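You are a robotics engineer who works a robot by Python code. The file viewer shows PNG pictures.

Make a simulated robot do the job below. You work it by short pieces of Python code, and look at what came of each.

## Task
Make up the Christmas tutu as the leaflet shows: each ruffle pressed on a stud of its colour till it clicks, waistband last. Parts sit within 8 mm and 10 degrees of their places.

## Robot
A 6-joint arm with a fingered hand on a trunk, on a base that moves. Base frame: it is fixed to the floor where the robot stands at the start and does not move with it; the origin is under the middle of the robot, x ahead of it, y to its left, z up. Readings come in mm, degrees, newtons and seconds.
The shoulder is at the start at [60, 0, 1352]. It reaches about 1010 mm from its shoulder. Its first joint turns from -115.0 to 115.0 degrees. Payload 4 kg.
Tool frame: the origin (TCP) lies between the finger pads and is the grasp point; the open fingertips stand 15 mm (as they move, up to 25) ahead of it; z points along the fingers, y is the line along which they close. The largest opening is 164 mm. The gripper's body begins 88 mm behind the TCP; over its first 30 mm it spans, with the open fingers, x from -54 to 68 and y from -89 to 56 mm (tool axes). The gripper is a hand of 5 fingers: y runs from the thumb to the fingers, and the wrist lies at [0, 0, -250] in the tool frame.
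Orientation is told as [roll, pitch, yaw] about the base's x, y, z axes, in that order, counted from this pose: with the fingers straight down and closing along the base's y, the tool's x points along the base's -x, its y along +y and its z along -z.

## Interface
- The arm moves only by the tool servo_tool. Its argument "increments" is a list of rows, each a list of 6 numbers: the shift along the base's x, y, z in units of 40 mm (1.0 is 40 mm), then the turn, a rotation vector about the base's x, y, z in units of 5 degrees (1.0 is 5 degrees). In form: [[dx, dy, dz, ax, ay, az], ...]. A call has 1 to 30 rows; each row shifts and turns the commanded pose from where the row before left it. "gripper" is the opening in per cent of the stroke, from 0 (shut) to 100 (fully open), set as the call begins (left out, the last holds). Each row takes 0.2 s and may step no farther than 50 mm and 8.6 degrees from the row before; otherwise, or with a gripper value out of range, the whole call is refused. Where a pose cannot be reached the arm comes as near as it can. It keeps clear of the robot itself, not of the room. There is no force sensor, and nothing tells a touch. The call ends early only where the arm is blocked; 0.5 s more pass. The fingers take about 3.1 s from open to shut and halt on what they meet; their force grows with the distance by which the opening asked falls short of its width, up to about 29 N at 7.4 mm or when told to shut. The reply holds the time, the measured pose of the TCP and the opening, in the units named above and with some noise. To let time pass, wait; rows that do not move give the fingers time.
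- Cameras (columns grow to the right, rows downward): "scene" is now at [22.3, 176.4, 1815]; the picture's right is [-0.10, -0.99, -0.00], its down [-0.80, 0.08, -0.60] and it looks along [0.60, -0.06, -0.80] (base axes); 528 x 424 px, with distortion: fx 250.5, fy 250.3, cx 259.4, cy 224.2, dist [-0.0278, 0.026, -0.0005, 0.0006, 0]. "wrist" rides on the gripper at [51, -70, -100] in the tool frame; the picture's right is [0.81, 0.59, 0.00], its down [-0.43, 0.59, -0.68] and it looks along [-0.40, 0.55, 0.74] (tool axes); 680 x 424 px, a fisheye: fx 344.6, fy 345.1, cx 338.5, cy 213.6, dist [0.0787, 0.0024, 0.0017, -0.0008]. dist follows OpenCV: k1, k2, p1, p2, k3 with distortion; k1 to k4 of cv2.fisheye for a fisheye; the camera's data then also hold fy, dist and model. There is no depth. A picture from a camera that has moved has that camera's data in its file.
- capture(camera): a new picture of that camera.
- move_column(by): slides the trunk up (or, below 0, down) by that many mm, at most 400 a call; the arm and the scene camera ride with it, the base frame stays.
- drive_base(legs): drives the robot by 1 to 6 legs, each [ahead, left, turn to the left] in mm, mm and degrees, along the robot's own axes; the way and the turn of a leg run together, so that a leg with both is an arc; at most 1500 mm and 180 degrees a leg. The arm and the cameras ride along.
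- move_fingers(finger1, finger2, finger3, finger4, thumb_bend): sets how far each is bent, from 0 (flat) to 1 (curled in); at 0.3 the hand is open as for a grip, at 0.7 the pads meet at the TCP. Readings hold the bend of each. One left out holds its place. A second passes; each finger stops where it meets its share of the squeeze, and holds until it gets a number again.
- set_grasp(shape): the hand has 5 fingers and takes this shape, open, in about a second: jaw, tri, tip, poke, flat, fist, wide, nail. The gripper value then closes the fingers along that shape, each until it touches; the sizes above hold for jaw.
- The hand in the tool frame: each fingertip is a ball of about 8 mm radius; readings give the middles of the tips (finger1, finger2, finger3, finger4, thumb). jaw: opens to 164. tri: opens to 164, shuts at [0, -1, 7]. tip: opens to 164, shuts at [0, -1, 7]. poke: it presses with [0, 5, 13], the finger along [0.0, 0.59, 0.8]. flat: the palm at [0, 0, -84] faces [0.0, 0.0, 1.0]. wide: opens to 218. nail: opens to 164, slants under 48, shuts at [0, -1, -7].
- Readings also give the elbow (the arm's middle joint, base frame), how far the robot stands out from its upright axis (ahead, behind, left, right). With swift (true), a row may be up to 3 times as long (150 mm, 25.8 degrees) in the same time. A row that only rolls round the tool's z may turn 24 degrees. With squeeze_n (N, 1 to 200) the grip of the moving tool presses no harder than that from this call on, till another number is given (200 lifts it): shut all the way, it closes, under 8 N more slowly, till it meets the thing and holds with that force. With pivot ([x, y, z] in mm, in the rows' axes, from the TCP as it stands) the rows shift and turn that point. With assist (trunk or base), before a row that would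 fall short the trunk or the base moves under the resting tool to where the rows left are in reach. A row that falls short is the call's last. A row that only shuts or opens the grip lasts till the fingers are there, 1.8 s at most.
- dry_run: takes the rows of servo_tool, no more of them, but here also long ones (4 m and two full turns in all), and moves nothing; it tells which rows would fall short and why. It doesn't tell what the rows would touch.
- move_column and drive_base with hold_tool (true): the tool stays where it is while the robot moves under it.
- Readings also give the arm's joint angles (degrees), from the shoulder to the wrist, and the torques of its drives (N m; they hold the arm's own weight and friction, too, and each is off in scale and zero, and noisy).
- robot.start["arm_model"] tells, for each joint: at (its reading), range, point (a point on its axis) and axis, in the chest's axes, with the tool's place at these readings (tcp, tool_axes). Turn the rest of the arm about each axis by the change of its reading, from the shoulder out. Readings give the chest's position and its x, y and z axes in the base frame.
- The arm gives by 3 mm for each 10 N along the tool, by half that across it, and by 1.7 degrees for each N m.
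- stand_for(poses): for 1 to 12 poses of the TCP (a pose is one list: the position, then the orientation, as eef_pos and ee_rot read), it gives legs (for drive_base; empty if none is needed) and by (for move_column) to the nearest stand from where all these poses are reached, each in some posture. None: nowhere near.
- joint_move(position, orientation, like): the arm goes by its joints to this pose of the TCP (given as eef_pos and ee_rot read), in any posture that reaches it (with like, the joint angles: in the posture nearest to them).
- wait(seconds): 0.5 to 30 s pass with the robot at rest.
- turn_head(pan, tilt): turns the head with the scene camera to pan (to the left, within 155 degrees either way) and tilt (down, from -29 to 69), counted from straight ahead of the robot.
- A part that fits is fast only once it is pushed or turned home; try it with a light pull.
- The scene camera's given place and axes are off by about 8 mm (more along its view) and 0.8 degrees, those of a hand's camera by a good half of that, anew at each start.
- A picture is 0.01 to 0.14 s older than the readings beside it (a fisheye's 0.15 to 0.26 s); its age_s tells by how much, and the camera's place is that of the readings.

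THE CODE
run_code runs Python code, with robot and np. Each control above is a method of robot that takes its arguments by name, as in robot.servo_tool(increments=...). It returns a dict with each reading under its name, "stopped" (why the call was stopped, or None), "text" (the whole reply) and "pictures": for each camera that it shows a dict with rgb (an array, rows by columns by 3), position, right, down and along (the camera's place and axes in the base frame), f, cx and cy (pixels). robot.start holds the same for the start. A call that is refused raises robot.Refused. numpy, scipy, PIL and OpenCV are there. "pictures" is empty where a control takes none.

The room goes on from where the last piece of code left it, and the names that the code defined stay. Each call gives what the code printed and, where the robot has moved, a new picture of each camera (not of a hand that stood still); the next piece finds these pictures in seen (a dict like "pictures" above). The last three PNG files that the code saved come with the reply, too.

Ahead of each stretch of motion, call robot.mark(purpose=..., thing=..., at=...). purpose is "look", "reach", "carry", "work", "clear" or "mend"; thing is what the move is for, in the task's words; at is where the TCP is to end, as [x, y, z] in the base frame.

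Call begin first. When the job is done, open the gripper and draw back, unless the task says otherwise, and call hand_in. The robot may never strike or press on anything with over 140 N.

Request:
begin()

```text
The code runs in /workdir/runs/start0.
time: 0.0
eef_pos: [504.3, -372.0, 1159.3]
ee_rot: [0.0, 0.1, 0.0]
opening: 163.9
shape: jaw
bend: [0.3, 0.3, 0.3, 0.3, 0.3]
fingertips: [[85.3, -28.1, 8.1], [52.7, 73.3, 6.5], [-52.3, 73.0, 7.5], [-85.1, -28.8, 7.5], [-0.4, -89.5, 6.7]]
joint angles: [39.9, 34.3, 0.0, 92.6, 0.0, 53.1, -129.9]
joint torques: [-0.51, -20.03, -0.89, -9.16, 0.25, -0.22, 0.07]
elbow: [234.6, -148.4, 1622.6]
trunk travel left (down, up): [-880.0, 110.0]
robot x, y, heading: [3.0, -1.6, 0.2]
stands out: [601.0, 308.0, 308.0, 470.0]
chest position: [2.4, -0.3, 1353.0]
chest axes: [[1.0, 0.0, -0.0013], [0.0, 1.0, 0.0005], [0.0013, -0.0005, 1.0]]
head pan, tilt: [-5.8, 53.1]
at 0 s; pictures: scene, wrist
```

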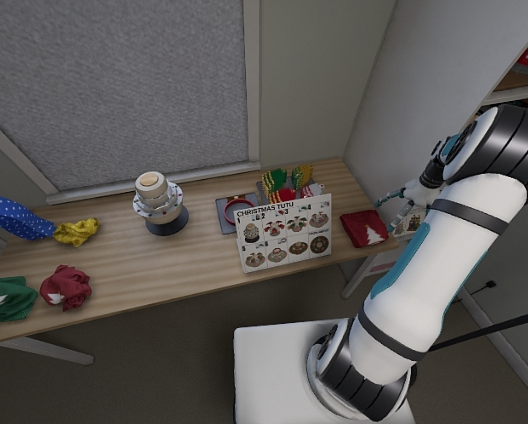

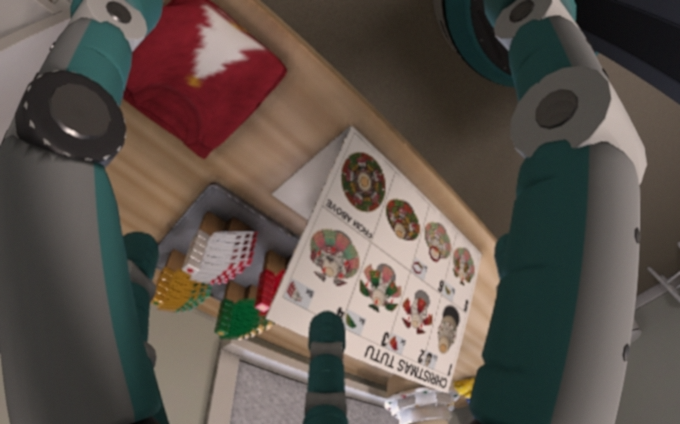

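```python
from PIL import Image
import cv2, os
print(os.getcwd())
print(robot.start.keys())
for k,v in robot.start['pictures'].items():
    print(k,{a:(b if a!='rgb' else b.shape) for a,b in v.items()})
print(robot.start['arm_model'])
def save(img,name,box=None,s=1):
    if box is not None:
        img=img[box[1]:box[3],box[0]:box[2]]
    if s!=1: img=cv2.resize(img,None,fx=s,fy=s,interpolation=cv2.INTER_CUBIC)
    Image.fromarray(img).save(name)
P=robot.start['pictures']
save(P['scene']['rgb'],'a.png',(120,150,360,290),5)
save(np.ascontiguousarray(P['wrist']['rgb'][::-1,::-1]),'b.png',(160,0,540,320),3)
```

```text
/workdir/runs/start0
dict_keys(['stopped', 'text', 'time', 'eef_pos', 'ee_rot', 'opening', 'shape', 'bend', 'fingertips', 'joint angles', 'joint torques', 'elbow', 'trunk travel left (down, up)', 'robot x, y, heading', 'stands out', 'chest position', 'chest axes', 'head pan, tilt', 'pictures', 'arm_model'])
scene {'position': array([  22.3,  176.4, 1815. ]), 'right': array([-1.006e-01, -9.949e-01, -4.000e-04]), 'down': array([-0.7964,  0.0808, -0.5994]), 'along': array([ 0.5964, -0.06  , -0.8005]), 'f': 250.5, 'cx': 259.4, 'cy': 224.2, 'fy': 250.3, 'dist': array([-0.0278,  0.026 , -0.0005,  0.0006,  0.    ]), 'model': 'radial', 'age_s': 0.039, 'rgb': (424, 528, 3)}
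wrist {'position': array([ 455. , -442.6, 1258.6]), 'right': array([-0.8092,  0.5875,  0.0013]), 'down': array([0.4326, 0.5944, 0.6779]), 'along': array([ 0.3976,  0.5492, -0.7351]), 'f': 344.6, 'cx': 338.5, 'cy': 213.6, 'fy': 345.1, 'dist': array([ 0.0787,  0.0024,  0.0017, -0.0008]), 'model': 'fisheye', 'age_s': 0.228, 'rgb': (424, 680, 3)}
{'at': [39.89, 34.29, 0.0, 92.61, 0.01, 53.09, -129.9], 'range': [[-112.0, 112.0], [-18.0, 155.0], [0.0, 0.0], [2.0, 147.0], [-164.0, 164.0], [-81.0, 81.0], [-172.0, 172.0]], 'point': [[58.3, 0.7, -99.6], [58.2, 0.7, 0.4], [103.8, -37.5, 87.9], [235.0, -147.2, 270.2], [332.4, -228.6, 223.9], [501.3, -369.7, 59.2], [501.4, -369.7, -10.8]], 'axis': [[0.0013, -0.0005, -1.0], [0.6413, 0.7673, 0.0004], [0.0, 0.0, 0.0], [0.6413, 0.7673, 0.0004], [0.6144, -0.5132, -0.5993], [0.6414, 0.7672, 0.0006], [0.0015, -0.0005, -1.0]], 'slides': [False, False, False, False, False, False, False], 'tcp': [501.7, -369.8, -190.9], 'tool_axes': [[-1.0, -0.0001, -0.0015], [-0.0001, 1.0, -0.0005], [0.0015, -0.0005, -1.0]]}
at 0 s; pictures: a.png, b.png
```

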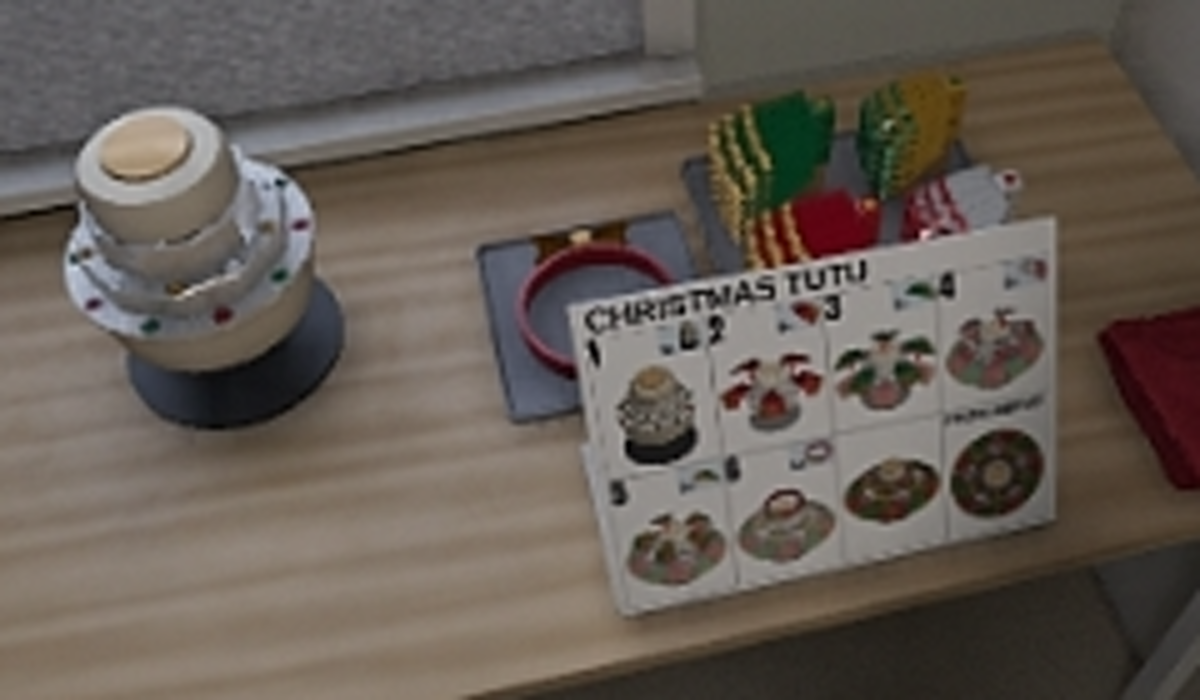

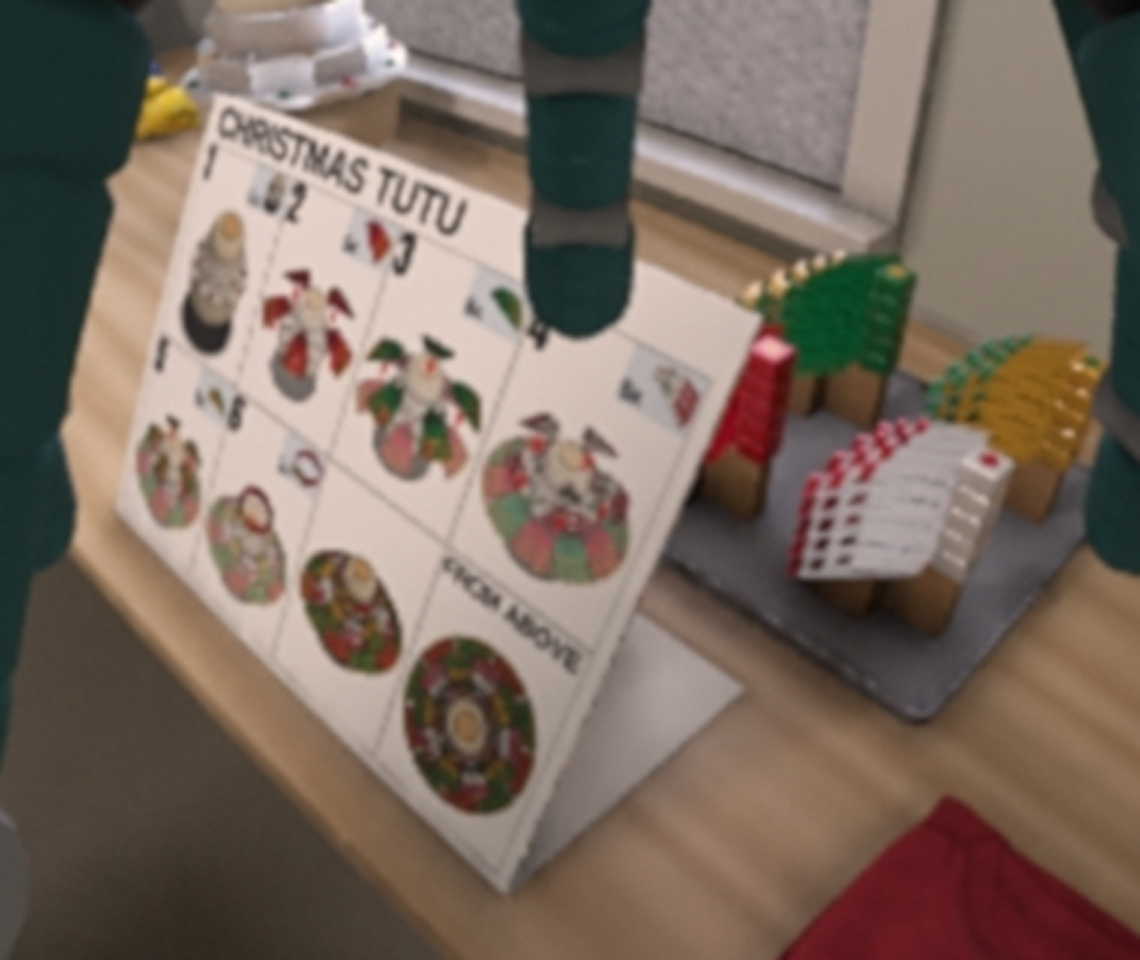

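```python
import time
def grab(cam,n=6):
    ims=[];p=None
    for i in range(n):
        r=robot.capture(camera=cam)
        p=r['pictures'][cam]; ims.append(p['rgb'].astype(np.float32))
    p=dict(p); p['rgb']=np.clip(np.mean(ims,0)+.5,0,255).astype(np.uint8); p['std']=float(np.std(ims,0).mean())
    p['r']={k:v for k,v in r.items() if k!='pictures'}
    return p
def Kd(p):
    return np.array([[p['f'],0,p['cx']],[0,p['fy'],p['cy']],[0,0,1.]]),np.array(p['dist'],float)
def Rc(p):
    R=np.array([p['right'],p['down'],p['along']],float).T
    u,s,vt=np.linalg.svd(R); return u@vt
def ray(p,uv):
    K,d=Kd(p); uv=np.array(uv,float).reshape(-1,1,2)
    if p['model']=='fisheye':
        x=(uv[:,0,0]-K[0,2])/K[0,0]; y=(uv[:,0,1]-K[1,2])/K[1,1]
        td=np.hypot(x,y); t=td.copy()
        for _ in range(20):
            f=t*(1+d[0]*t**2+d[1]*t**4+d[2]*t**6+d[3]*t**8)-td
            t-=f/(1+3*d[0]*t**2+5*d[1]*t**4+7*d[2]*t**6+9*d[3]*t**8)
        s=np.sin(t)/np.maximum(td,1e-9)
        v=np.c_[x*s,y*s,np.cos(t)]
    else:
        n=cv2.undistortPoints(uv,K,d).reshape(-1,2); v=np.c_[n,np.ones(len(n))]
    v=v/np.linalg.norm(v,axis=1,keepdims=True)
    return v@Rc(p).T
def proj(p,X):
    K,d=Kd(p); X=np.array(X,float).reshape(-1,3); c=(X-p['position'])@Rc(p)
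    if p['model']=='fisheye':
        r=np.hypot(c[:,0],c[:,1]); t=np.arctan2(r,c[:,2]); td=t*(1+d[0]*t**2+d[1]*t**4+d[2]*t**6+d[3]*t**8)
        s=td/np.maximum(r,1e-9)
        return np.c_[K[0,0]*c[:,0]*s+K[0,2],K[1,1]*c[:,1]*s+K[1,2]]
    return cv2.projectPoints(c,np.zeros(3),np.zeros(3),K,d)[0].reshape(-1,2)
def onz(p,uv,z):
    v=ray(p,uv); t=(z-p['position'][2])/v[:,2]
    return p['position']+v*t[:,None]
def tri(obs):
    A=np.zeros((3,3));b=np.zeros(3)
    for p,uv in obs:
        v=ray(p,uv)[0]; M=np.eye(3)-np.outer(v,v); A+=M;b+=M@p['position']
    X=np.linalg.solve(A,b)
    return X,[np.round(proj(p,X)[0]-uv,1) for p,uv in obs]
np.set_printoptions(precision=1,suppress=True,linewidth=160)
S0=grab('scene',8);W0=grab('wrist',8)
print(S0['std'],W0['std'],S0['r']['time'],W0['r']['time'])
def rect(p,name,center,up=(0,0,1),fov=30,N=1000,M=None,gam=1.0):
    M=M or N
    a=ray(p,center)[0]; r=np.cross(a,np.array(up,float)); r/=np.linalg.norm(r); d=np.cross(a,r)
    f=N/2/np.tan(np.radians(fov/2))
    u,v=np.meshgrid(np.arange(N)-N/2,np.arange(M)-M/2)
    D=a+u[...,None]/f*r+v[...,None]/f*d
    uv=proj(p,p['position']+D.reshape(-1,3)*100).reshape(M,N,2).astype(np.float32)
    im=cv2.remap(p['rgb'],uv[...,0],uv[...,1],cv2.INTER_CUBIC)
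    if gam!=1: im=(255*(im/255.)**gam).astype(np.uint8)
    Image.fromarray(im).save(name)
    return dict(position=p['position'],right=r,down=d,along=a,f=f,fy=f,cx=N/2,cy=M/2,dist=np.zeros(5),model='radial',rgb=im)
# leaflet corners
sc=[(120+568/5,150+305/5),(120+1056/5,150+215/5),(120+1056/5,150+520/5),(120+623/5,150+617/5)]
wc=[(679-(160+x/3),423-y/3) for x,y in [(217,95),(762,315),(508,893),(115,513)]]
LC=[]
for a,b in zip(sc,wc):
    X,e=tri([(S0,a),(W0,b)]);print(X,e);LC.append(X)
for nm,a,b in [('white tab',(120+1010/5,150+180/5),(679-(160+990/3),423-460/3)),('red tab',(120+868/5,150+206/5),(679-(160+772/3),423-347/3)),('green tab',(120+820/5,150+102/5),(679-(160+895/3),423-270/3)),('gold',(120+955/5,150+82/5),(679-(160+1093/3),423-362/3))]:
    print(nm,*tri([(S0,a),(W0,b)]))
def plane(p,C,name,N=1400,M=1000):
    C=np.array(C); u,v=np.meshgrid(np.linspace(0,1,N),np.linspace(0,1,M))
    X=C[0]*((1-u)*(1-v))[...,None]+C[1]*(u*(1-v))[...,None]+C[2]*(u*v)[...,None]+C[3]*((1-u)*v)[...,None]
    uv=proj(p,X.reshape(-1,3)).reshape(M,N,2).astype(np.float32)
    im=cv2.remap(p['rgb'],uv[...,0],uv[...,1],cv2.INTER_CUBIC); Image.fromarray(im).save(name)
plane(W0,LC,'a.png')
save(S0['rgb'],'b.png',(120,160,200,245),12)
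save(S0['rgb'],'c.png',(205,150,345,280),8)
```

```text
Traceback (most recent call last):
  File "code2", line 48, in <module>
    print(S0['std'],W0['std'],S0['r']['time'],W0['r']['time'])
                              ~~~~~~~^^^^^^^^
KeyError: 'time'
at 0 s; pictures: none, as the robot has not moved
```

```python
print(S0['std'],W0['std'],S0['r'])
def rect(p,name,center,up=(0,0,1),fov=30,N=1000,M=None,gam=1.0):
    M=M or N
    a=ray(p,center)[0]; r=np.cross(a,np.array(up,float)); r/=np.linalg.norm(r); d=np.cross(a,r)
    f=N/2/np.tan(np.radians(fov/2))
    u,v=np.meshgrid(np.arange(N)-N/2,np.arange(M)-M/2)
    D=a+u[...,None]/f*r+v[...,None]/f*d
    uv=proj(p,p['position']+D.reshape(-1,3)*100).reshape(M,N,2).astype(np.float32)
    im=cv2.remap(p['rgb'],uv[...,0],uv[...,1],cv2.INTER_CUBIC)
    if gam!=1: im=(255*(im/255.)**gam).astype(np.uint8)
    Image.fromarray(im).save(name)
    return dict(position=p['position'],right=r,down=d,along=a,f=f,fy=f,cx=N/2,cy=M/2,dist=np.zeros(5),model='radial',rgb=im)
sc=[(120+568/5,150+305/5),(120+1056/5,150+215/5),(120+1056/5,150+520/5),(120+623/5,150+617/5)]
wc=[(679-(160+x/3),423-y/3) for x,y in [(217,95),(762,315),(508,893),(115,513)]]
LC=[]
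for a,b in zip(sc,wc):
    X,e=tri([(S0,a),(W0,b)]);print(X,e);LC.append(X)
for nm,a,b in [('white tab',(120+1010/5,150+180/5),(679-(160+990/3),423-460/3)),('red tab',(120+868/5,150+206/5),(679-(160+772/3),423-347/3)),('green tab',(120+820/5,150+102/5),(679-(160+895/3),423-270/3)),('gold',(120+955/5,150+82/5),(679-(160+1093/3),423-362/3))]:
    print(nm,*tri([(S0,a),(W0,b)]))
def plane(p,C,name,N=1400,M=1000):
    C=np.array(C); u,v=np.meshgrid(np.linspace(0,1,N),np.linspace(0,1,M))
    X=C[0]*((1-u)*(1-v))[...,None]+C[1]*(u*(1-v))[...,None]+C[2]*(u*v)[...,None]+C[3]*((1-u)*v)[...,None]
    uv=proj(p,X.reshape(-1,3)).reshape(M,N,2).astype(np.float32)
    im=cv2.remap(p['rgb'],uv[...,0],uv[...,1],cv2.INTER_CUBIC); Image.fromarray(im).save(name)
plane(W0,LC,'a.png')
save(S0['rgb'],'b.png',(120,160,200,245),12)
save(S0['rgb'],'c.png',(205,150,345,280),8)
```

```text
0.6904816031455994 2.9401891231536865 {'stopped': None, 'text': 'taken', 'taken': ''}
[ 672.6  214.6 1046.8] [array([-0. , -0.4]), array([ 0.5, -0.7])]
[ 733.4 -202.1 1048.2] [array([ 0.2, -1.2]), array([ 2.8, -3. ])]
[ 589.2 -224.2  774.6] [array([-0.3, -0.6]), array([ 1.1, -1.6])]
[525.4 193.3 780.4] [array([-0.1, -0.2]), array([ 0.3, -0.4])]
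white tab [ 908.2 -234.   917.8] [array([ 0.3, -1.3]), array([ 3. , -2.7])]
red tab [886.3 -82.9 917.4] [array([ 0.2, -1.2]), array([ 2.3, -2.4])]
green tab [1039.1  -59.2  920. ] [array([ 0.2, -0.9]), array([ 1.6, -1.5])]
gold [1059.7 -212.2  920.1] [array([ 0.4, -1.3]), array([ 2.8, -2.2])]
at 0 s; pictures: a.png, b.png, c.png
```

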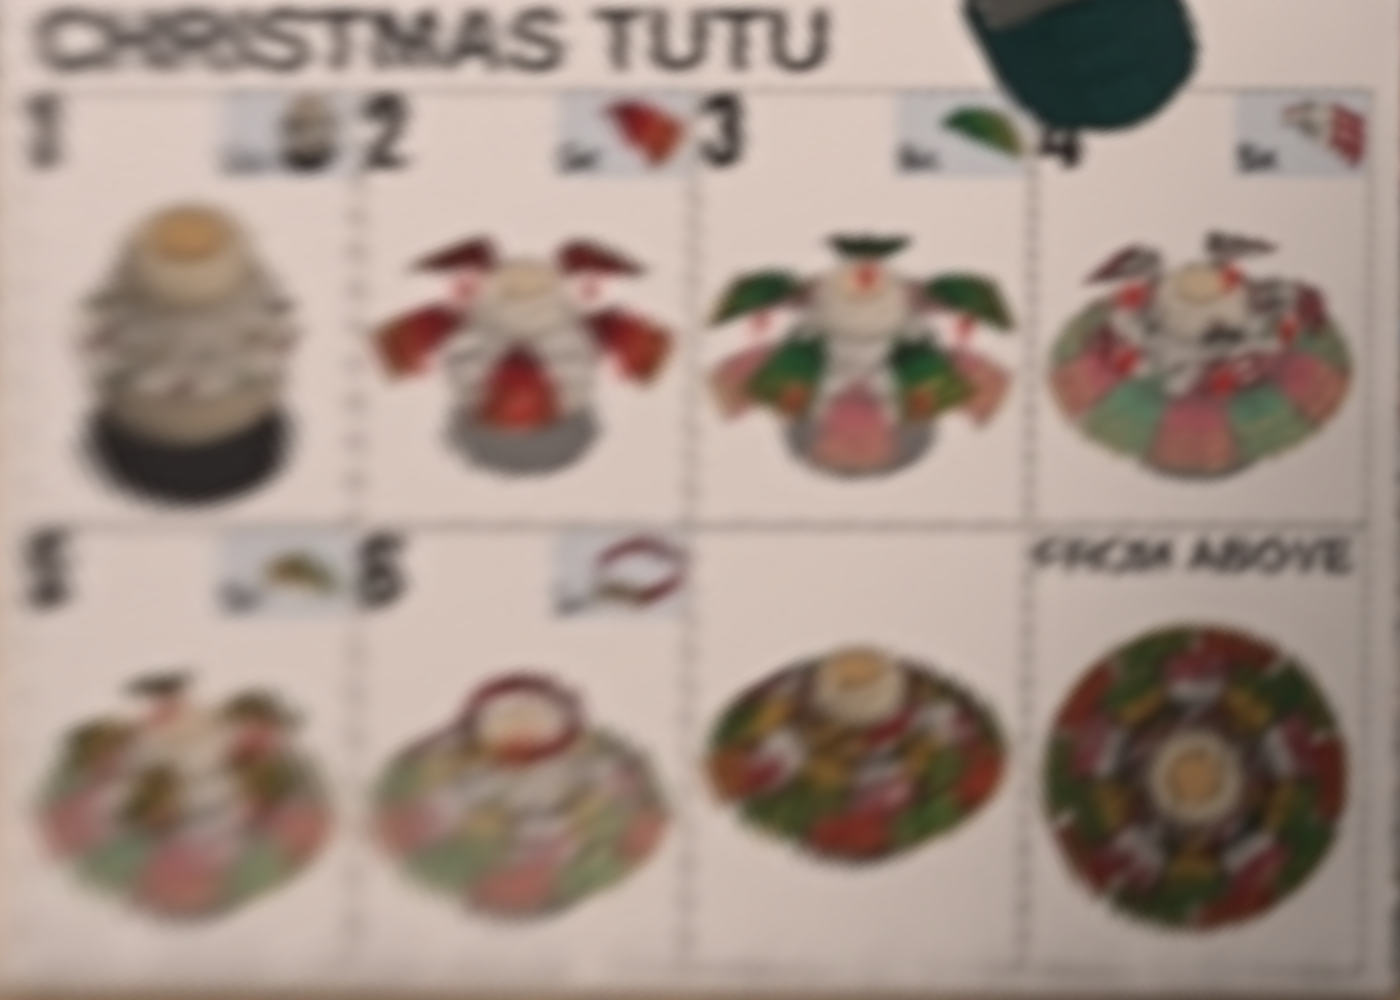

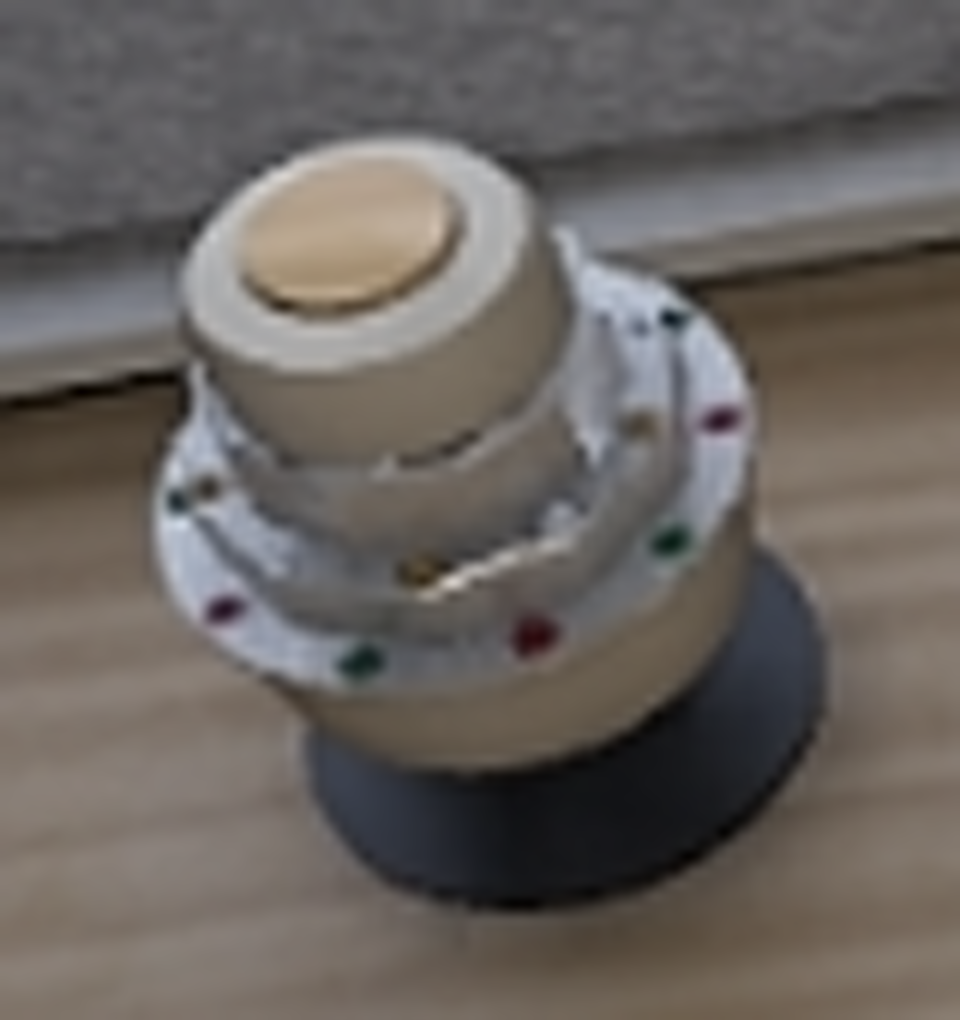

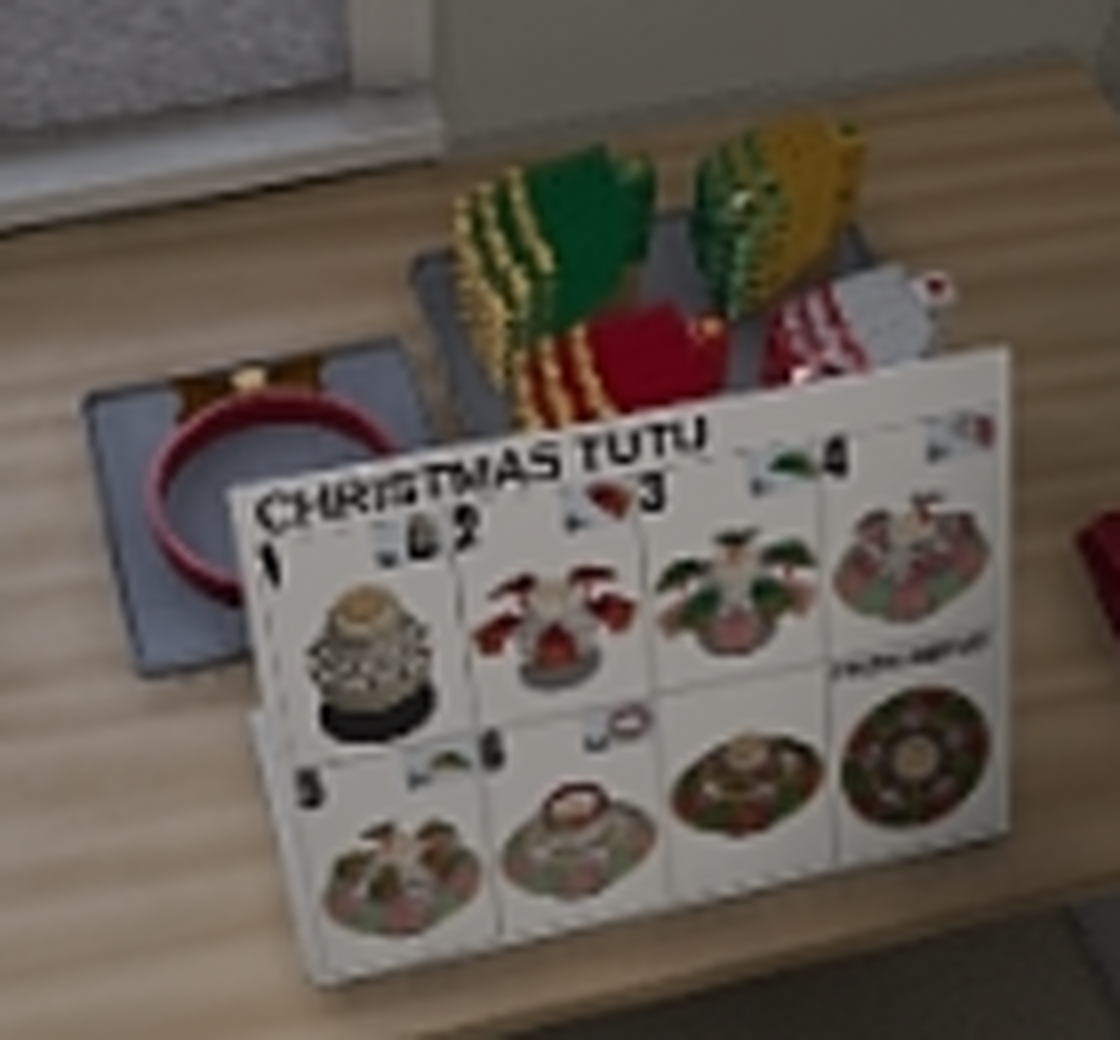

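```python
zt=775
print('edge',onz(S0,[(0,337),(100,317),(200,294),(300,271),(380,252),(410,243)],zt))
print('back',onz(S0,[(50,208),(260,174),(340,158)],zt))
print('base',onz(S0,[(167,220),(145.5,222),(189,215),(164,235.5)],zt+10))
for z in (1040,1060,1080): print('top',z,onz(S0,[(149,179.5),(135.3,184),(165,177)],z))
print('band',onz(S0,[(205+155/8,150+500/8),(205+250/8,150+378/8),(205+270/8,150+392/8),(205+85/8,150+395/8),(205+140/8,150+675/8),(205+405/8,150+340/8)],zt+15))
print('legs',onz(S0,[(92,360),(345,295)],0))
for z in (1150,1200,1250): print('trunk',z,onz(S0,[(235,328),(300,322),(235,420)],z))
save(W0['rgb'],'a.png',None,2)
g=(255*(W0['rgb']/255.)**0.5).astype(np.uint8)
save(g,'a.png',None,2)
g=(255*(S0['rgb']/255.)**0.6).astype(np.uint8)
save(g,'b.png',None,2.5)
rect(W0,'c.png',(430,395),fov=30)
print(robot.stand_for(poses=[[1060,-212,920,0,0,90],[886,-83,920,0,0,90],[980,590,960,0,0,180],[760,560,960,0,0,0]]))
```

```text
edge [[ 355.4 1151.4  775. ]
 [ 390.7  794.8  775. ]
 [ 449.1  390.7  775. ]
 [ 513.2  -58.7  775. ]
 [ 572.2 -461.4  775. ]
 [ 606.4 -629.3  775. ]]
back [[1023.4 1232.7  775. ]
 [1178.2   56.3  775. ]
 [1278.9 -476.1  775. ]]
base [[865.6 576.7 785. ]
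 [863.5 687.1 785. ]
 [887.9 464.1 785. ]
 [767.5 579.9 785. ]]
top 1040 [[ 899.2  586.4 1040. ]
 [ 876.2  642.5 1040. ]
 [ 908.3  516.5 1040. ]]
top 1060 [[ 876.6  575.8 1060. ]
 [ 854.2  630.4 1060. ]
 [ 885.5  507.7 1060. ]]
top 1080 [[ 854.   565.3 1080. ]
 [ 832.1  618.4 1080. ]
 [ 862.6  499.  1080. ]]
band [[ 881.8  276.5  790. ]
 [ 985.5  208.9  790. ]
 [ 970.9  195.7  790. ]
 [ 981.1  323.2  790. ]
 [ 741.6  288.2  790. ]
 [1010.9   98.3  790. ]]
legs [[ 390.  1229.6    0. ]
 [ 649.5 -530.9    0. ]]
trunk 1150 [[ 196.   221.5 1150. ]
 [ 194.    54.3 1150. ]
 [  10.8  229.6 1150. ]]
trunk 1200 [[ 182.9  218.1 1200. ]
 [ 181.1   63.5 1200. ]
 [  11.7  225.6 1200. ]]
trunk 1250 [[ 169.9  214.7 1250. ]
 [ 168.2   72.7 1250. ]
 [  12.5  221.6 1250. ]]
{'stopped': None, 'text': 'legs: [[450.0, 150.0, 0.0]]\nby: -100.0', 'legs': [[450.0, 150.0, 0.0]], 'by': -100.0, 'pictures': {}}
at 0 s; pictures: scene, wrist, a.png, b.png, c.png
```

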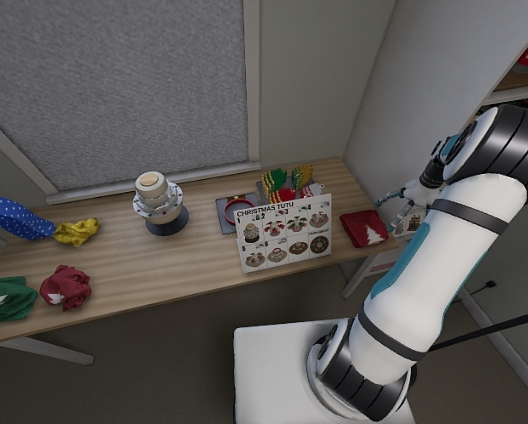

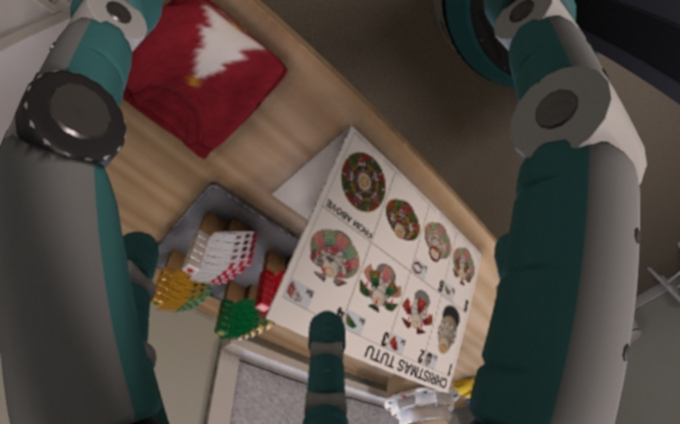

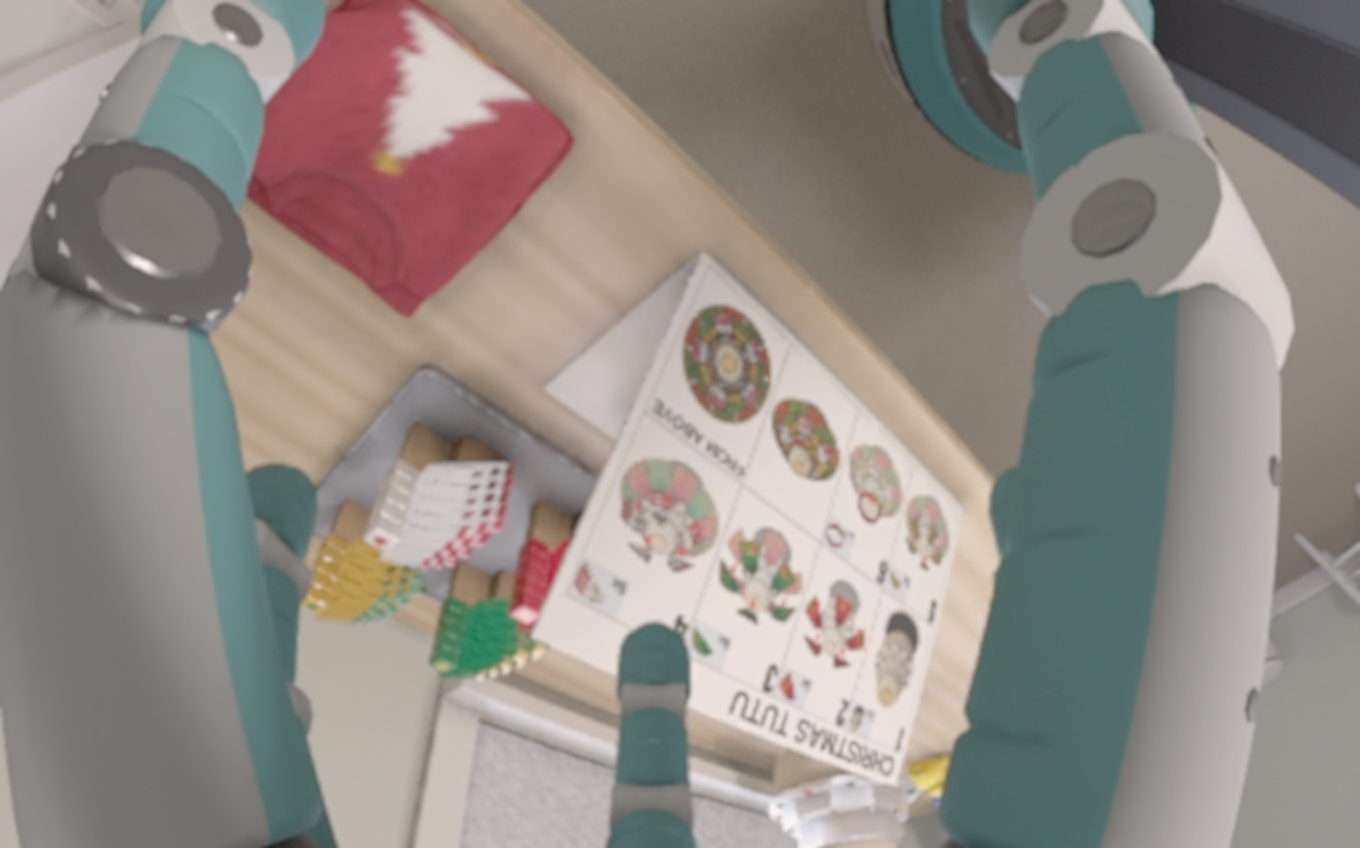

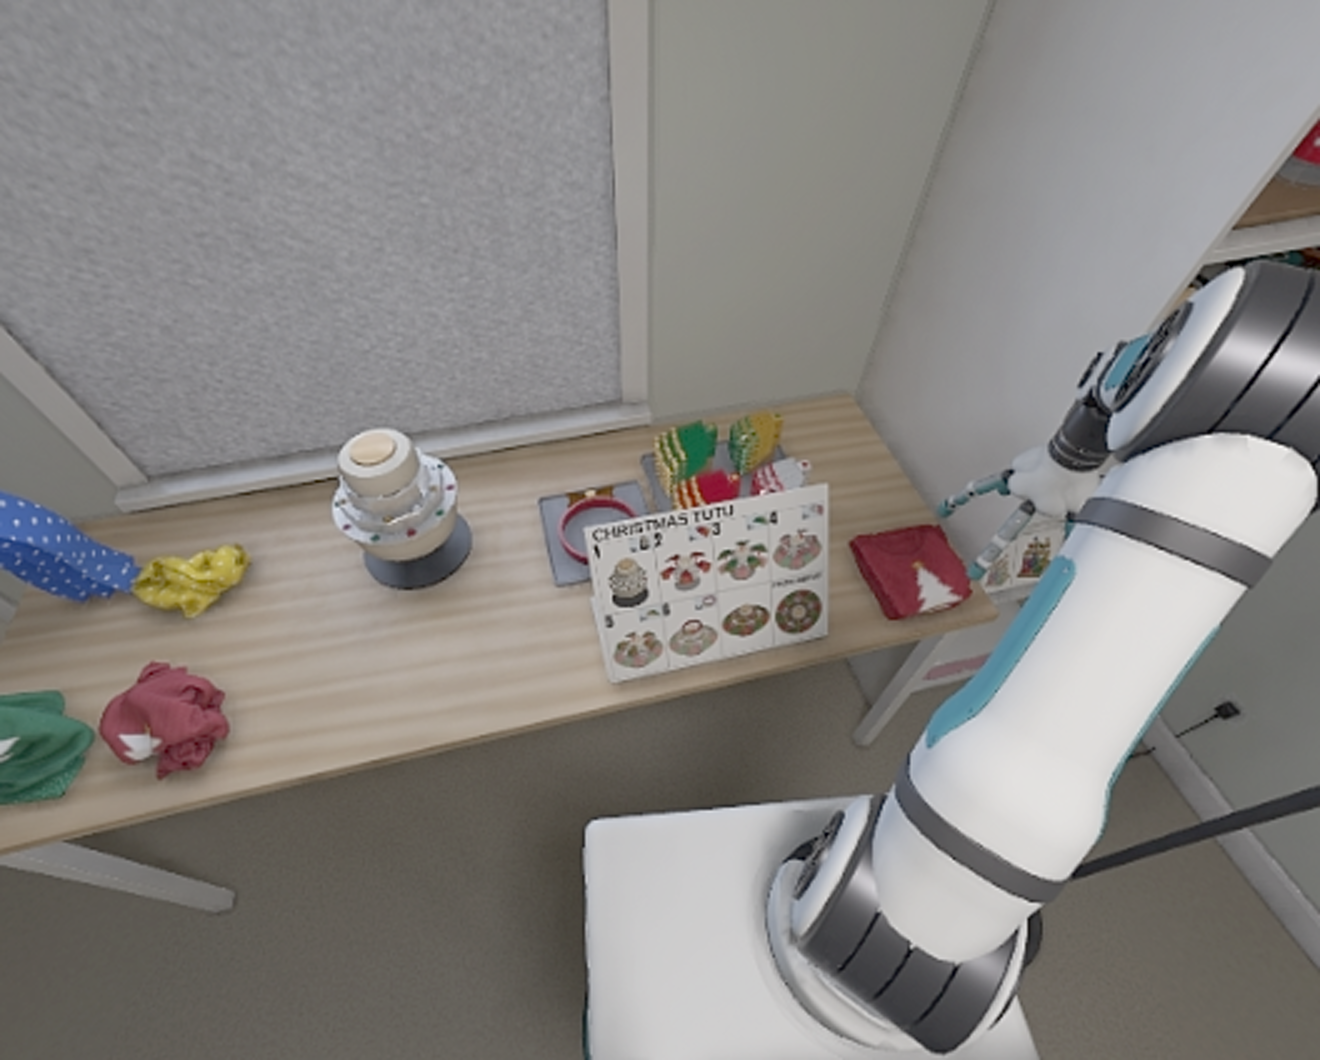

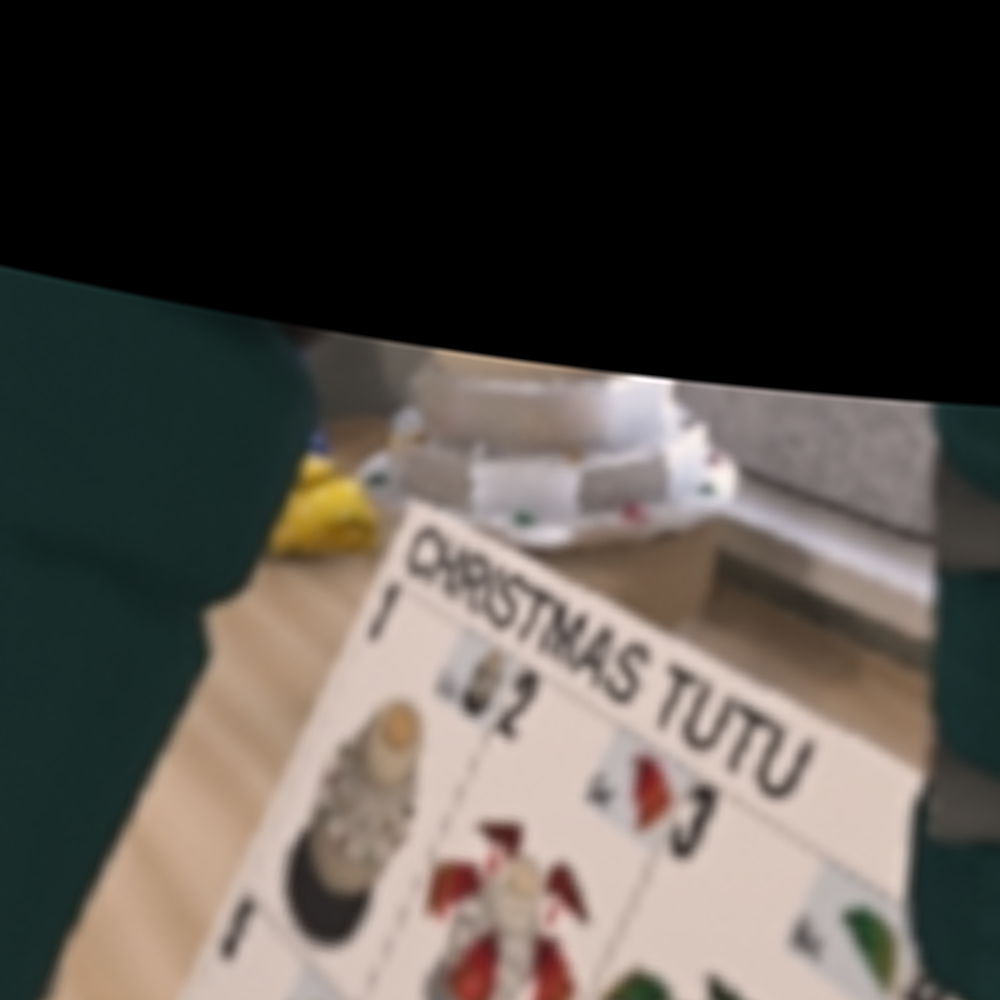

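```python
np.set_printoptions(precision=2)
for uv in [(585,48),(630,75),(678,102),(600,5),(678,40),(445,20),(470,62),(505,84),(490,60)]:
    v=ray(W0,uv)[0]; az=np.degrees(np.arctan2(v[1],v[0]))
    t=(0-W0['position'][1])/v[1]
    print(uv,round(az,1),W0['position']+t*v, onz(W0,uv,250)[0])
from scipy.spatial.transform import Rotation as Ro
AM=robot.start['arm_model']
R0=np.diag([-1.,1,-1])
def RofE(e): return Ro.from_euler('xyz',e,degrees=True).as_matrix()@R0
def EofR(R): return Ro.from_matrix(R@R0.T).as_euler('xyz',degrees=True)
JI=[0,1,3,4,5,6]
def fk(q):
    R=np.eye(3);t=np.zeros(3)
    for i in JI:
        a=np.array(AM['axis'][i]);a=a/np.linalg.norm(a);p=np.array(AM['point'][i])
        Ri=Ro.from_rotvec(a*np.radians(q[i]-AM['at'][i])).as_matrix()
        t=R@(p-Ri@p)+t; R=R@Ri
    return R@np.array(AM['tcp'])+t, R@np.array(AM['tool_axes']).T
for yaw in (0,45,90,-90,-45):
    print(yaw,robot.dry_run(increments=[[0,0,0,0,0,yaw/5]])['text'])
print(fk(AM['at']))
q=list(AM['at']);q[6]+=10;print(EofR(fk(q)[1]))
q=list(AM['at']);q[0]+=10;print(EofR(fk(q)[1]))
```

```text
(585, 48) 128.8 [ 99.35   0.   556.31] [-55.78 193.04 250.  ]
(630, 75) 128.9 [ 97.68  -0.   714.45] [-207.31  377.78  250.  ]
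(678, 102) 129.8 [ 86.69   0.   835.64] [-423.27  612.83  250.  ]
(600, 5) 138.9 [-52.52   0.   407.62] [-146.52   81.98  250.  ]
(678, 40) 138.7 [-49.02   0.   689.7 ] [-438.57  342.08  250.  ]
(445, 20) 112.0 [276.2    0.   -94.37] [ 321.71 -112.65  250.  ]
(470, 62) 106.3 [325.6   -0.   335.79] [313.57  41.14 250.  ]
(505, 84) 109.2 [300.76   0.   528.84] [241.83 169.11 250.  ]
(490, 60) 111.4 [281.93   0.   385.21] [255.13  68.52 250.  ]
0 every row is in reach
fingertips at the last pose, as now bent (base frame): [[419.0, -398.0, 1153.0], [451.0, -297.0, 1153.0], [557.0, -297.0, 1153.0], [589.0, -398.0, 1153.0], [504.0, -460.0, 1153.0]]
45 every row is in reach
fingertips at the last pose, as now bent (base frame): [[463.0, -450.0, 1153.0], [414.0, -356.0, 1153.0], [489.0, -281.0, 1153.0], [583.0, -330.0, 1153.0], [567.0, -434.0, 1153.0]]
90 would fall short: row 1 (row 1: joint 6 at its end (1 is at the shoulder); short by 1.0 mm and 47.0 degrees; another posture of the arm reaches the last pose; with assist the robot looks for a place from which the rows are in reach)
fingertips at the last pose, as now bent (base frame): [[532.0, -455.0, 1153.0], [431.0, -423.0, 1153.0], [431.0, -317.0, 1153.0], [532.0, -285.0, 1153.0], [594.0, -370.0, 1153.0]]
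-90 every row is in reach
fingertips at the last pose, as now bent (base frame): [[476.0, -285.0, 1153.0], [577.0, -317.0, 1153.0], [577.0, -423.0, 1153.0], [476.0, -455.0, 1153.0], [414.0, -370.0, 1153.0]]
-45 every row is in reach
fingertips at the last pose, as now bent (base frame): [[424.0, -330.0, 1153.0], [518.0, -281.0, 1153.0], [593.0, -356.0, 1153.0], [544.0, -450.0, 1153.0], [440.0, -434.0, 1153.0]]
(array([ 501.7, -369.8, -190.9]), array([[-1., -0.,  0.],
       [-0.,  1., -0.],
       [-0., -0., -1.]]))
[-0.01 -0.09 -9.99]
[-0.02 -0.09 -9.99]
at 0 s; pictures: scene, wrist
```

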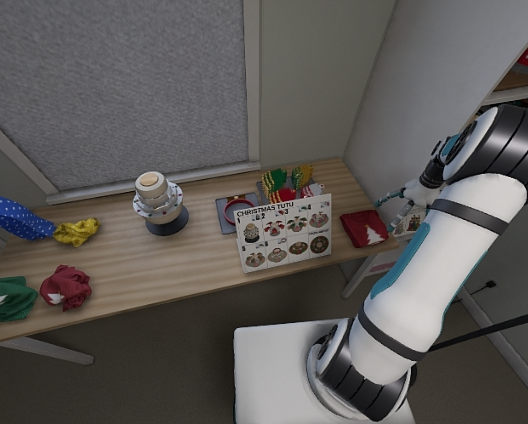

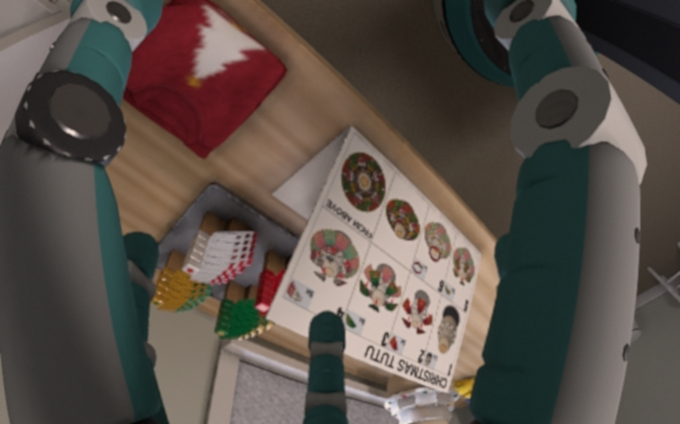

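```python
from scipy.optimize import least_squares
lo=np.array([(180,498),(225,610),(362,662),(535,635),(672,542),(720,420),(673,318)])/12+[120,160]-0.46
up=np.array([(207,490),(420,570),(638,425)])/12+[120,160]-0.46
def ring(c,r,z,a): 
    a=np.radians(np.array(a,float)); return np.c_[c[0]+r*np.cos(a),c[1]+r*np.sin(a),np.full(len(a),z)]
for z in (920,940,960,980):
    f=lambda x:(proj(S0,ring(x[:2],x[2],z,x[3]+36*np.arange(7)))-lo).ravel()
    s=least_squares(f,[866,576,110,120]);print(z,s.x,np.abs(s.fun).max())
    c=s.x[:2]
    f=lambda x:(proj(S0,ring(c,x[0],x[1],x[2]+72*np.arange(3)))-up).ravel()
    s=least_squares(f,[90,z+30,120]);print('  up',s.x,np.abs(s.fun).max())
LO=np.array([AM['range'][i][0] for i in JI]);HI=np.array([AM['range'][i][1] for i in JI])
def q7(x): return [x[0],x[1],0,x[2],x[3],x[4],x[5]]
def ik(p,R,chest,head,x0=None):
    Rz=Ro.from_euler('z',head,degrees=True).as_matrix()
    pl=Rz.T@(np.array(p)-chest);Rl=Rz.T@R
    if x0 is None:
        w=pl-250*Rl[:,2]; q1=-np.degrees(np.arctan2(w[1],w[0]-58)); yaw=EofR(Rl)[2]
        x0=[q1,50,70,0,55,(-90-q1-yaw+180)%360-180]
    def f(x):
        t,Rr=fk(q7(x)); return np.r_[t-pl,Ro.from_matrix(Rr@Rl.T).as_rotvec()*300]
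    s=least_squares(f,x0,method='lm')
    return s.x,np.linalg.norm(s.fun)
def Rt(az,tilt):
    # tool x points along azimuth az (over the ruffle), wrist leans that way by tilt
    a=np.radians(az);t=np.radians(tilt);u=np.array([np.cos(a),np.sin(a),0]);k=np.array([0,0,1.])
    z=-np.sin(t)*u-np.cos(t)*k; x=np.cos(t)*u-np.sin(t)*k
    return np.c_[x,np.cross(z,x),z]
for stand in [(330,280,8.5),(330,230,8.5),(330,330,8.5)]:
  for cz in (1253,):
    print(stand,cz)
    for nm,p in [('red',(886,-83,860)),('green',(1039,-59,860)),('white',(908,-234,860)),('gold',(1060,-212,860))]:
        for tilt in (20,):
            print(nm,tilt,*ik(p,Rt(98.5,tilt),np.array([stand[0],stand[1],cz]),stand[2]))
    for az in np.arange(10)*36+8:
        p=ring((866,576),110,960,[az])[0]
        print(az,*ik(p,Rt(az,20),np.array([stand[0],stand[1],cz]),stand[2]))
```

```text
920 [899.15 587.09 107.09  96.17] 0.28932863839580136
  up [ 87.28 950.34 113.62] 0.35075588187868334
940 [879.56 577.91 104.7   96.17] 0.2893286190100923
  up [ 85.33 969.66 113.62] 0.3507559052014244
960 [859.96 568.73 102.3   96.17] 0.28932865388426876
  up [ 83.38 988.99 113.62] 0.35075589626771375
980 [840.37 559.55  99.91  96.17] 0.2893286410338476
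  up [  81.43 1008.31  113.62] 0.3507558763492682
(330, 280, 8.5) 1253
red 20 [ 39.14  56.56  91.2  -39.7   24.57  -3.84] 2.304335571304571e-13
green 20 [ 30.93  73.85  54.48 -25.02  43.96 -13.96] 2.905147349691131e-13
white 20 [ 49.33  70.17  61.98 -23.12  34.7  -31.75] 2.856531966880472e-13
gold 20 [ 40.9   95.68  11.82 -17.46  57.12 -33.83] 28.298607306755766
8 [-16.53  75.35  36.01   5.8   87.91 105.83] 2.9887286828662483e-13
44 [-25.81  78.73  29.58  -3.25  91.48  80.78] 4.826527733717025e-13
80 [-34.58  64.57  56.51 -12.19  75.5   57.86] 3.7284960964367173e-13
116 [-41.16  49.48  85.56 -22.28  55.41  38.08] 4.064070407190613e-13
152 [-42.56  35.92 111.94 -36.89  33.87  20.32] 5.718028945773681e-13
188 [ -33.83   26.45  130.64  299.05   12.67 -356.94] 7.416190423273874e-13
224 [ -15.56   25.13  133.3  -112.04   -7.29    3.39] 4.949859572843135e-13
260 [  -3.45   32.81  118.13   42.58   28.01 -195.83] 2.1767133862356985e-13
296 [ -2.62  45.58  93.19  25.76  49.63 146.86] 3.2618948101376e-13
332 [ -8.16  60.41  64.54  14.84  70.26 127.76] 2.60522676175469e-13
(330, 230, 8.5) 1253
red 20 [ 34.57  54.26  96.47 -44.06  23.91   5.24] 2.1958528580264258e-13
green 20 [ 27.    70.61  61.08 -26.96  42.26  -7.84] 2.711435127615695e-13
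white 20 [ 45.93  65.35  72.01 -27.56  31.01 -23.62] 2.1548896427017853e-13
gold 20 [ 37.6   95.75  11.82 -18.07  60.26 -30.42] 8.272158402963537
8 [-19.92  88.09  11.82   7.    98.39 110.36] 4.363686348073542
44 [-28.85  87.89  11.82  -2.25  98.33  83.34] 15.654313504728835
80 [-37.42  73.5   39.47 -11.04  83.95  58.72] 1.7471674127040197e-13
116 [-44.03  54.87  75.13 -20.42  60.87  38.24] 5.067017831854547e-13
152 [-45.98  40.05 103.87 -33.11  38.2   19.14] 3.910093863501128e-13
188 [-38.87  29.61 124.37 -50.87  16.15  -2.61] 3.5697280621943915e-13
224 [ -22.24   27.14  129.29   47.96    6.13 -150.27] 1.52254885540711e-13
260 [  -9.46   34.05  115.68   42.     26.9  -189.29] 2.7697898984623977e-13
296 [ -7.42  46.99  90.45  26.37  49.41 151.41] 3.428592367633273e-13
332 [-12.11  63.39  58.82  15.69  72.04 131.88] 2.6501687412161126e-13
(330, 330, 8.5) 1253
red 20 [ 43.31  59.42  84.8  -34.69  25.98 -13.21] 1.752175974164092e-13
green 20 [ 34.65  78.51  45.14 -22.64  47.02 -20.47] 4.467953160818316e-13
white 20 [ 52.4   76.79  48.54 -18.92  40.2  -39.45] 2.7000736105186486e-13
gold 20 [ 44.    95.63  11.82 -16.83  53.91 -37.06] 50.398211722600436
8 [-12.94  69.3   47.53   4.64  82.76 102.05] 3.054263343807639e-13
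44 [-22.53  69.41  47.29  -4.38  82.9   78.32] 2.103447444157001e-13
80 [-31.45  58.47  68.23 -13.53  69.45  56.51] 4.030624126024422e-13
116 [-37.9   44.89  94.45 -24.42  50.58  37.67] 2.9424901626138787e-13
152 [-38.55  32.24 119.18 -41.44  29.83  21.59] 3.394005480084316e-13
188 [ -27.84   23.72  136.12  104.74   -9.61 -168.05] 4.678581290393206e-13
224 [  -8.12   23.65  136.29 -103.67   -9.36  -12.09] 3.4101660465385863e-13
260 [   2.83   32.08  119.57   42.01   29.52 -201.46] 1.733701923448124e-13
296 [  2.34  44.69  94.91  24.77  50.25 142.56] 4.806113507894041e-13
332 [ -4.04  58.27  68.67  13.8   69.16 123.79] 4.093734814221897e-13
at 0 s; pictures: none, as the robot has not moved
```

```python
def leg(dx,dy,th):
    t=np.radians(th)
    V=np.eye(2) if abs(t)<1e-6 else np.array([[np.sin(t)/t,-(1-np.cos(t))/t],[(1-np.cos(t))/t,np.sin(t)/t]])
    a=np.linalg.solve(V,[dx,dy]); return [float(a[0]),float(a[1]),float(th)]
robot.mark(purpose='reach',thing='red ruffle',at=[861,80,1159])
r=robot.drive_base(legs=[leg(310,377,8.1)])
print(r['text']); last=r
```

```text
time: 3.3
eef_pos: [862.3, 81.7, 1159.8]
ee_rot: [0.1, 0.0, 8.2]
opening: 163.9
shape: jaw
bend: [0.3, 0.3, 0.3, 0.3, 0.3]
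fingertips: [[85.3, -28.1, 8.1], [52.7, 73.3, 6.5], [-52.3, 73.0, 7.5], [-85.1, -28.8, 7.5], [-0.4, -89.5, 6.7]]
joint angles: [39.9, 34.3, 0.0, 92.6, 0.0, 53.2, -129.9]
joint torques: [-0.5, -19.98, -0.52, -8.48, 0.11, -0.26, 0.09]
elbow: [565.7, 264.1, 1623.4]
trunk travel left (down, up): [-880.0, 110.0]
robot x, y, heading: [310.6, 375.6, 8.3]
stands out: [602.0, 333.0, 312.0, 470.0]
chest position: [311.7, 376.9, 1352.0]
chest axes: [[0.9898, 0.1426, -0.0015], [-0.1426, 0.9898, 0.0004], [0.0016, -0.0002, 1.0]]
head pan, tilt: [-5.8, 53.1]
at 3 s; pictures: scene, wrist
```

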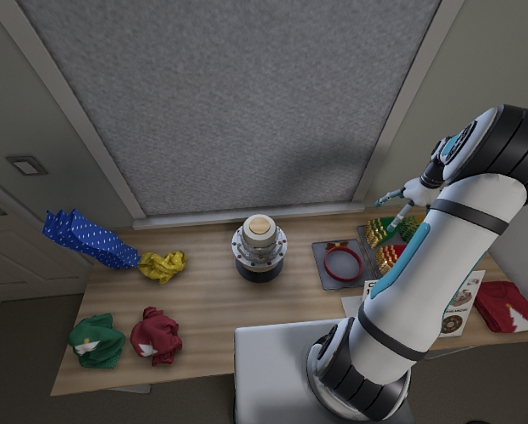

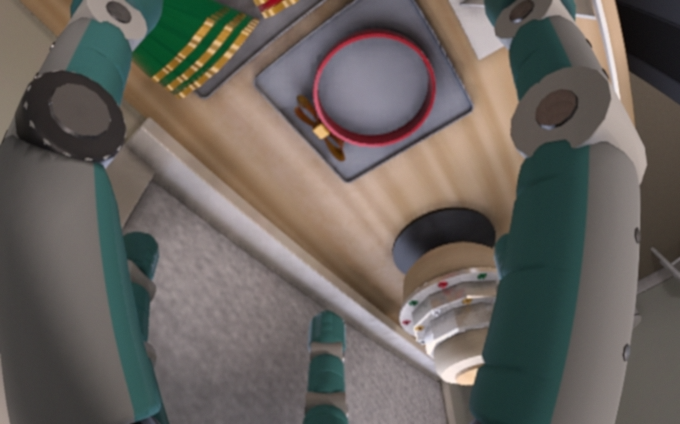

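```python
S1=grab('scene',8);W1=grab('wrist',10)
print(W1['position'],S1['position'])
save(S1['rgb'],'a.png',(222,205,298,290),12)
V1=rect(W1,'b.png',(450,300),fov=36,gam=0.8)
save(S1['rgb'],'c.png',(305,100,480,300),6)
```

```text
[ 822.6    5.1 1257.9] [ 307.1  555.1 1814.9]
at 3 s; pictures: a.png, b.png, c.png
```

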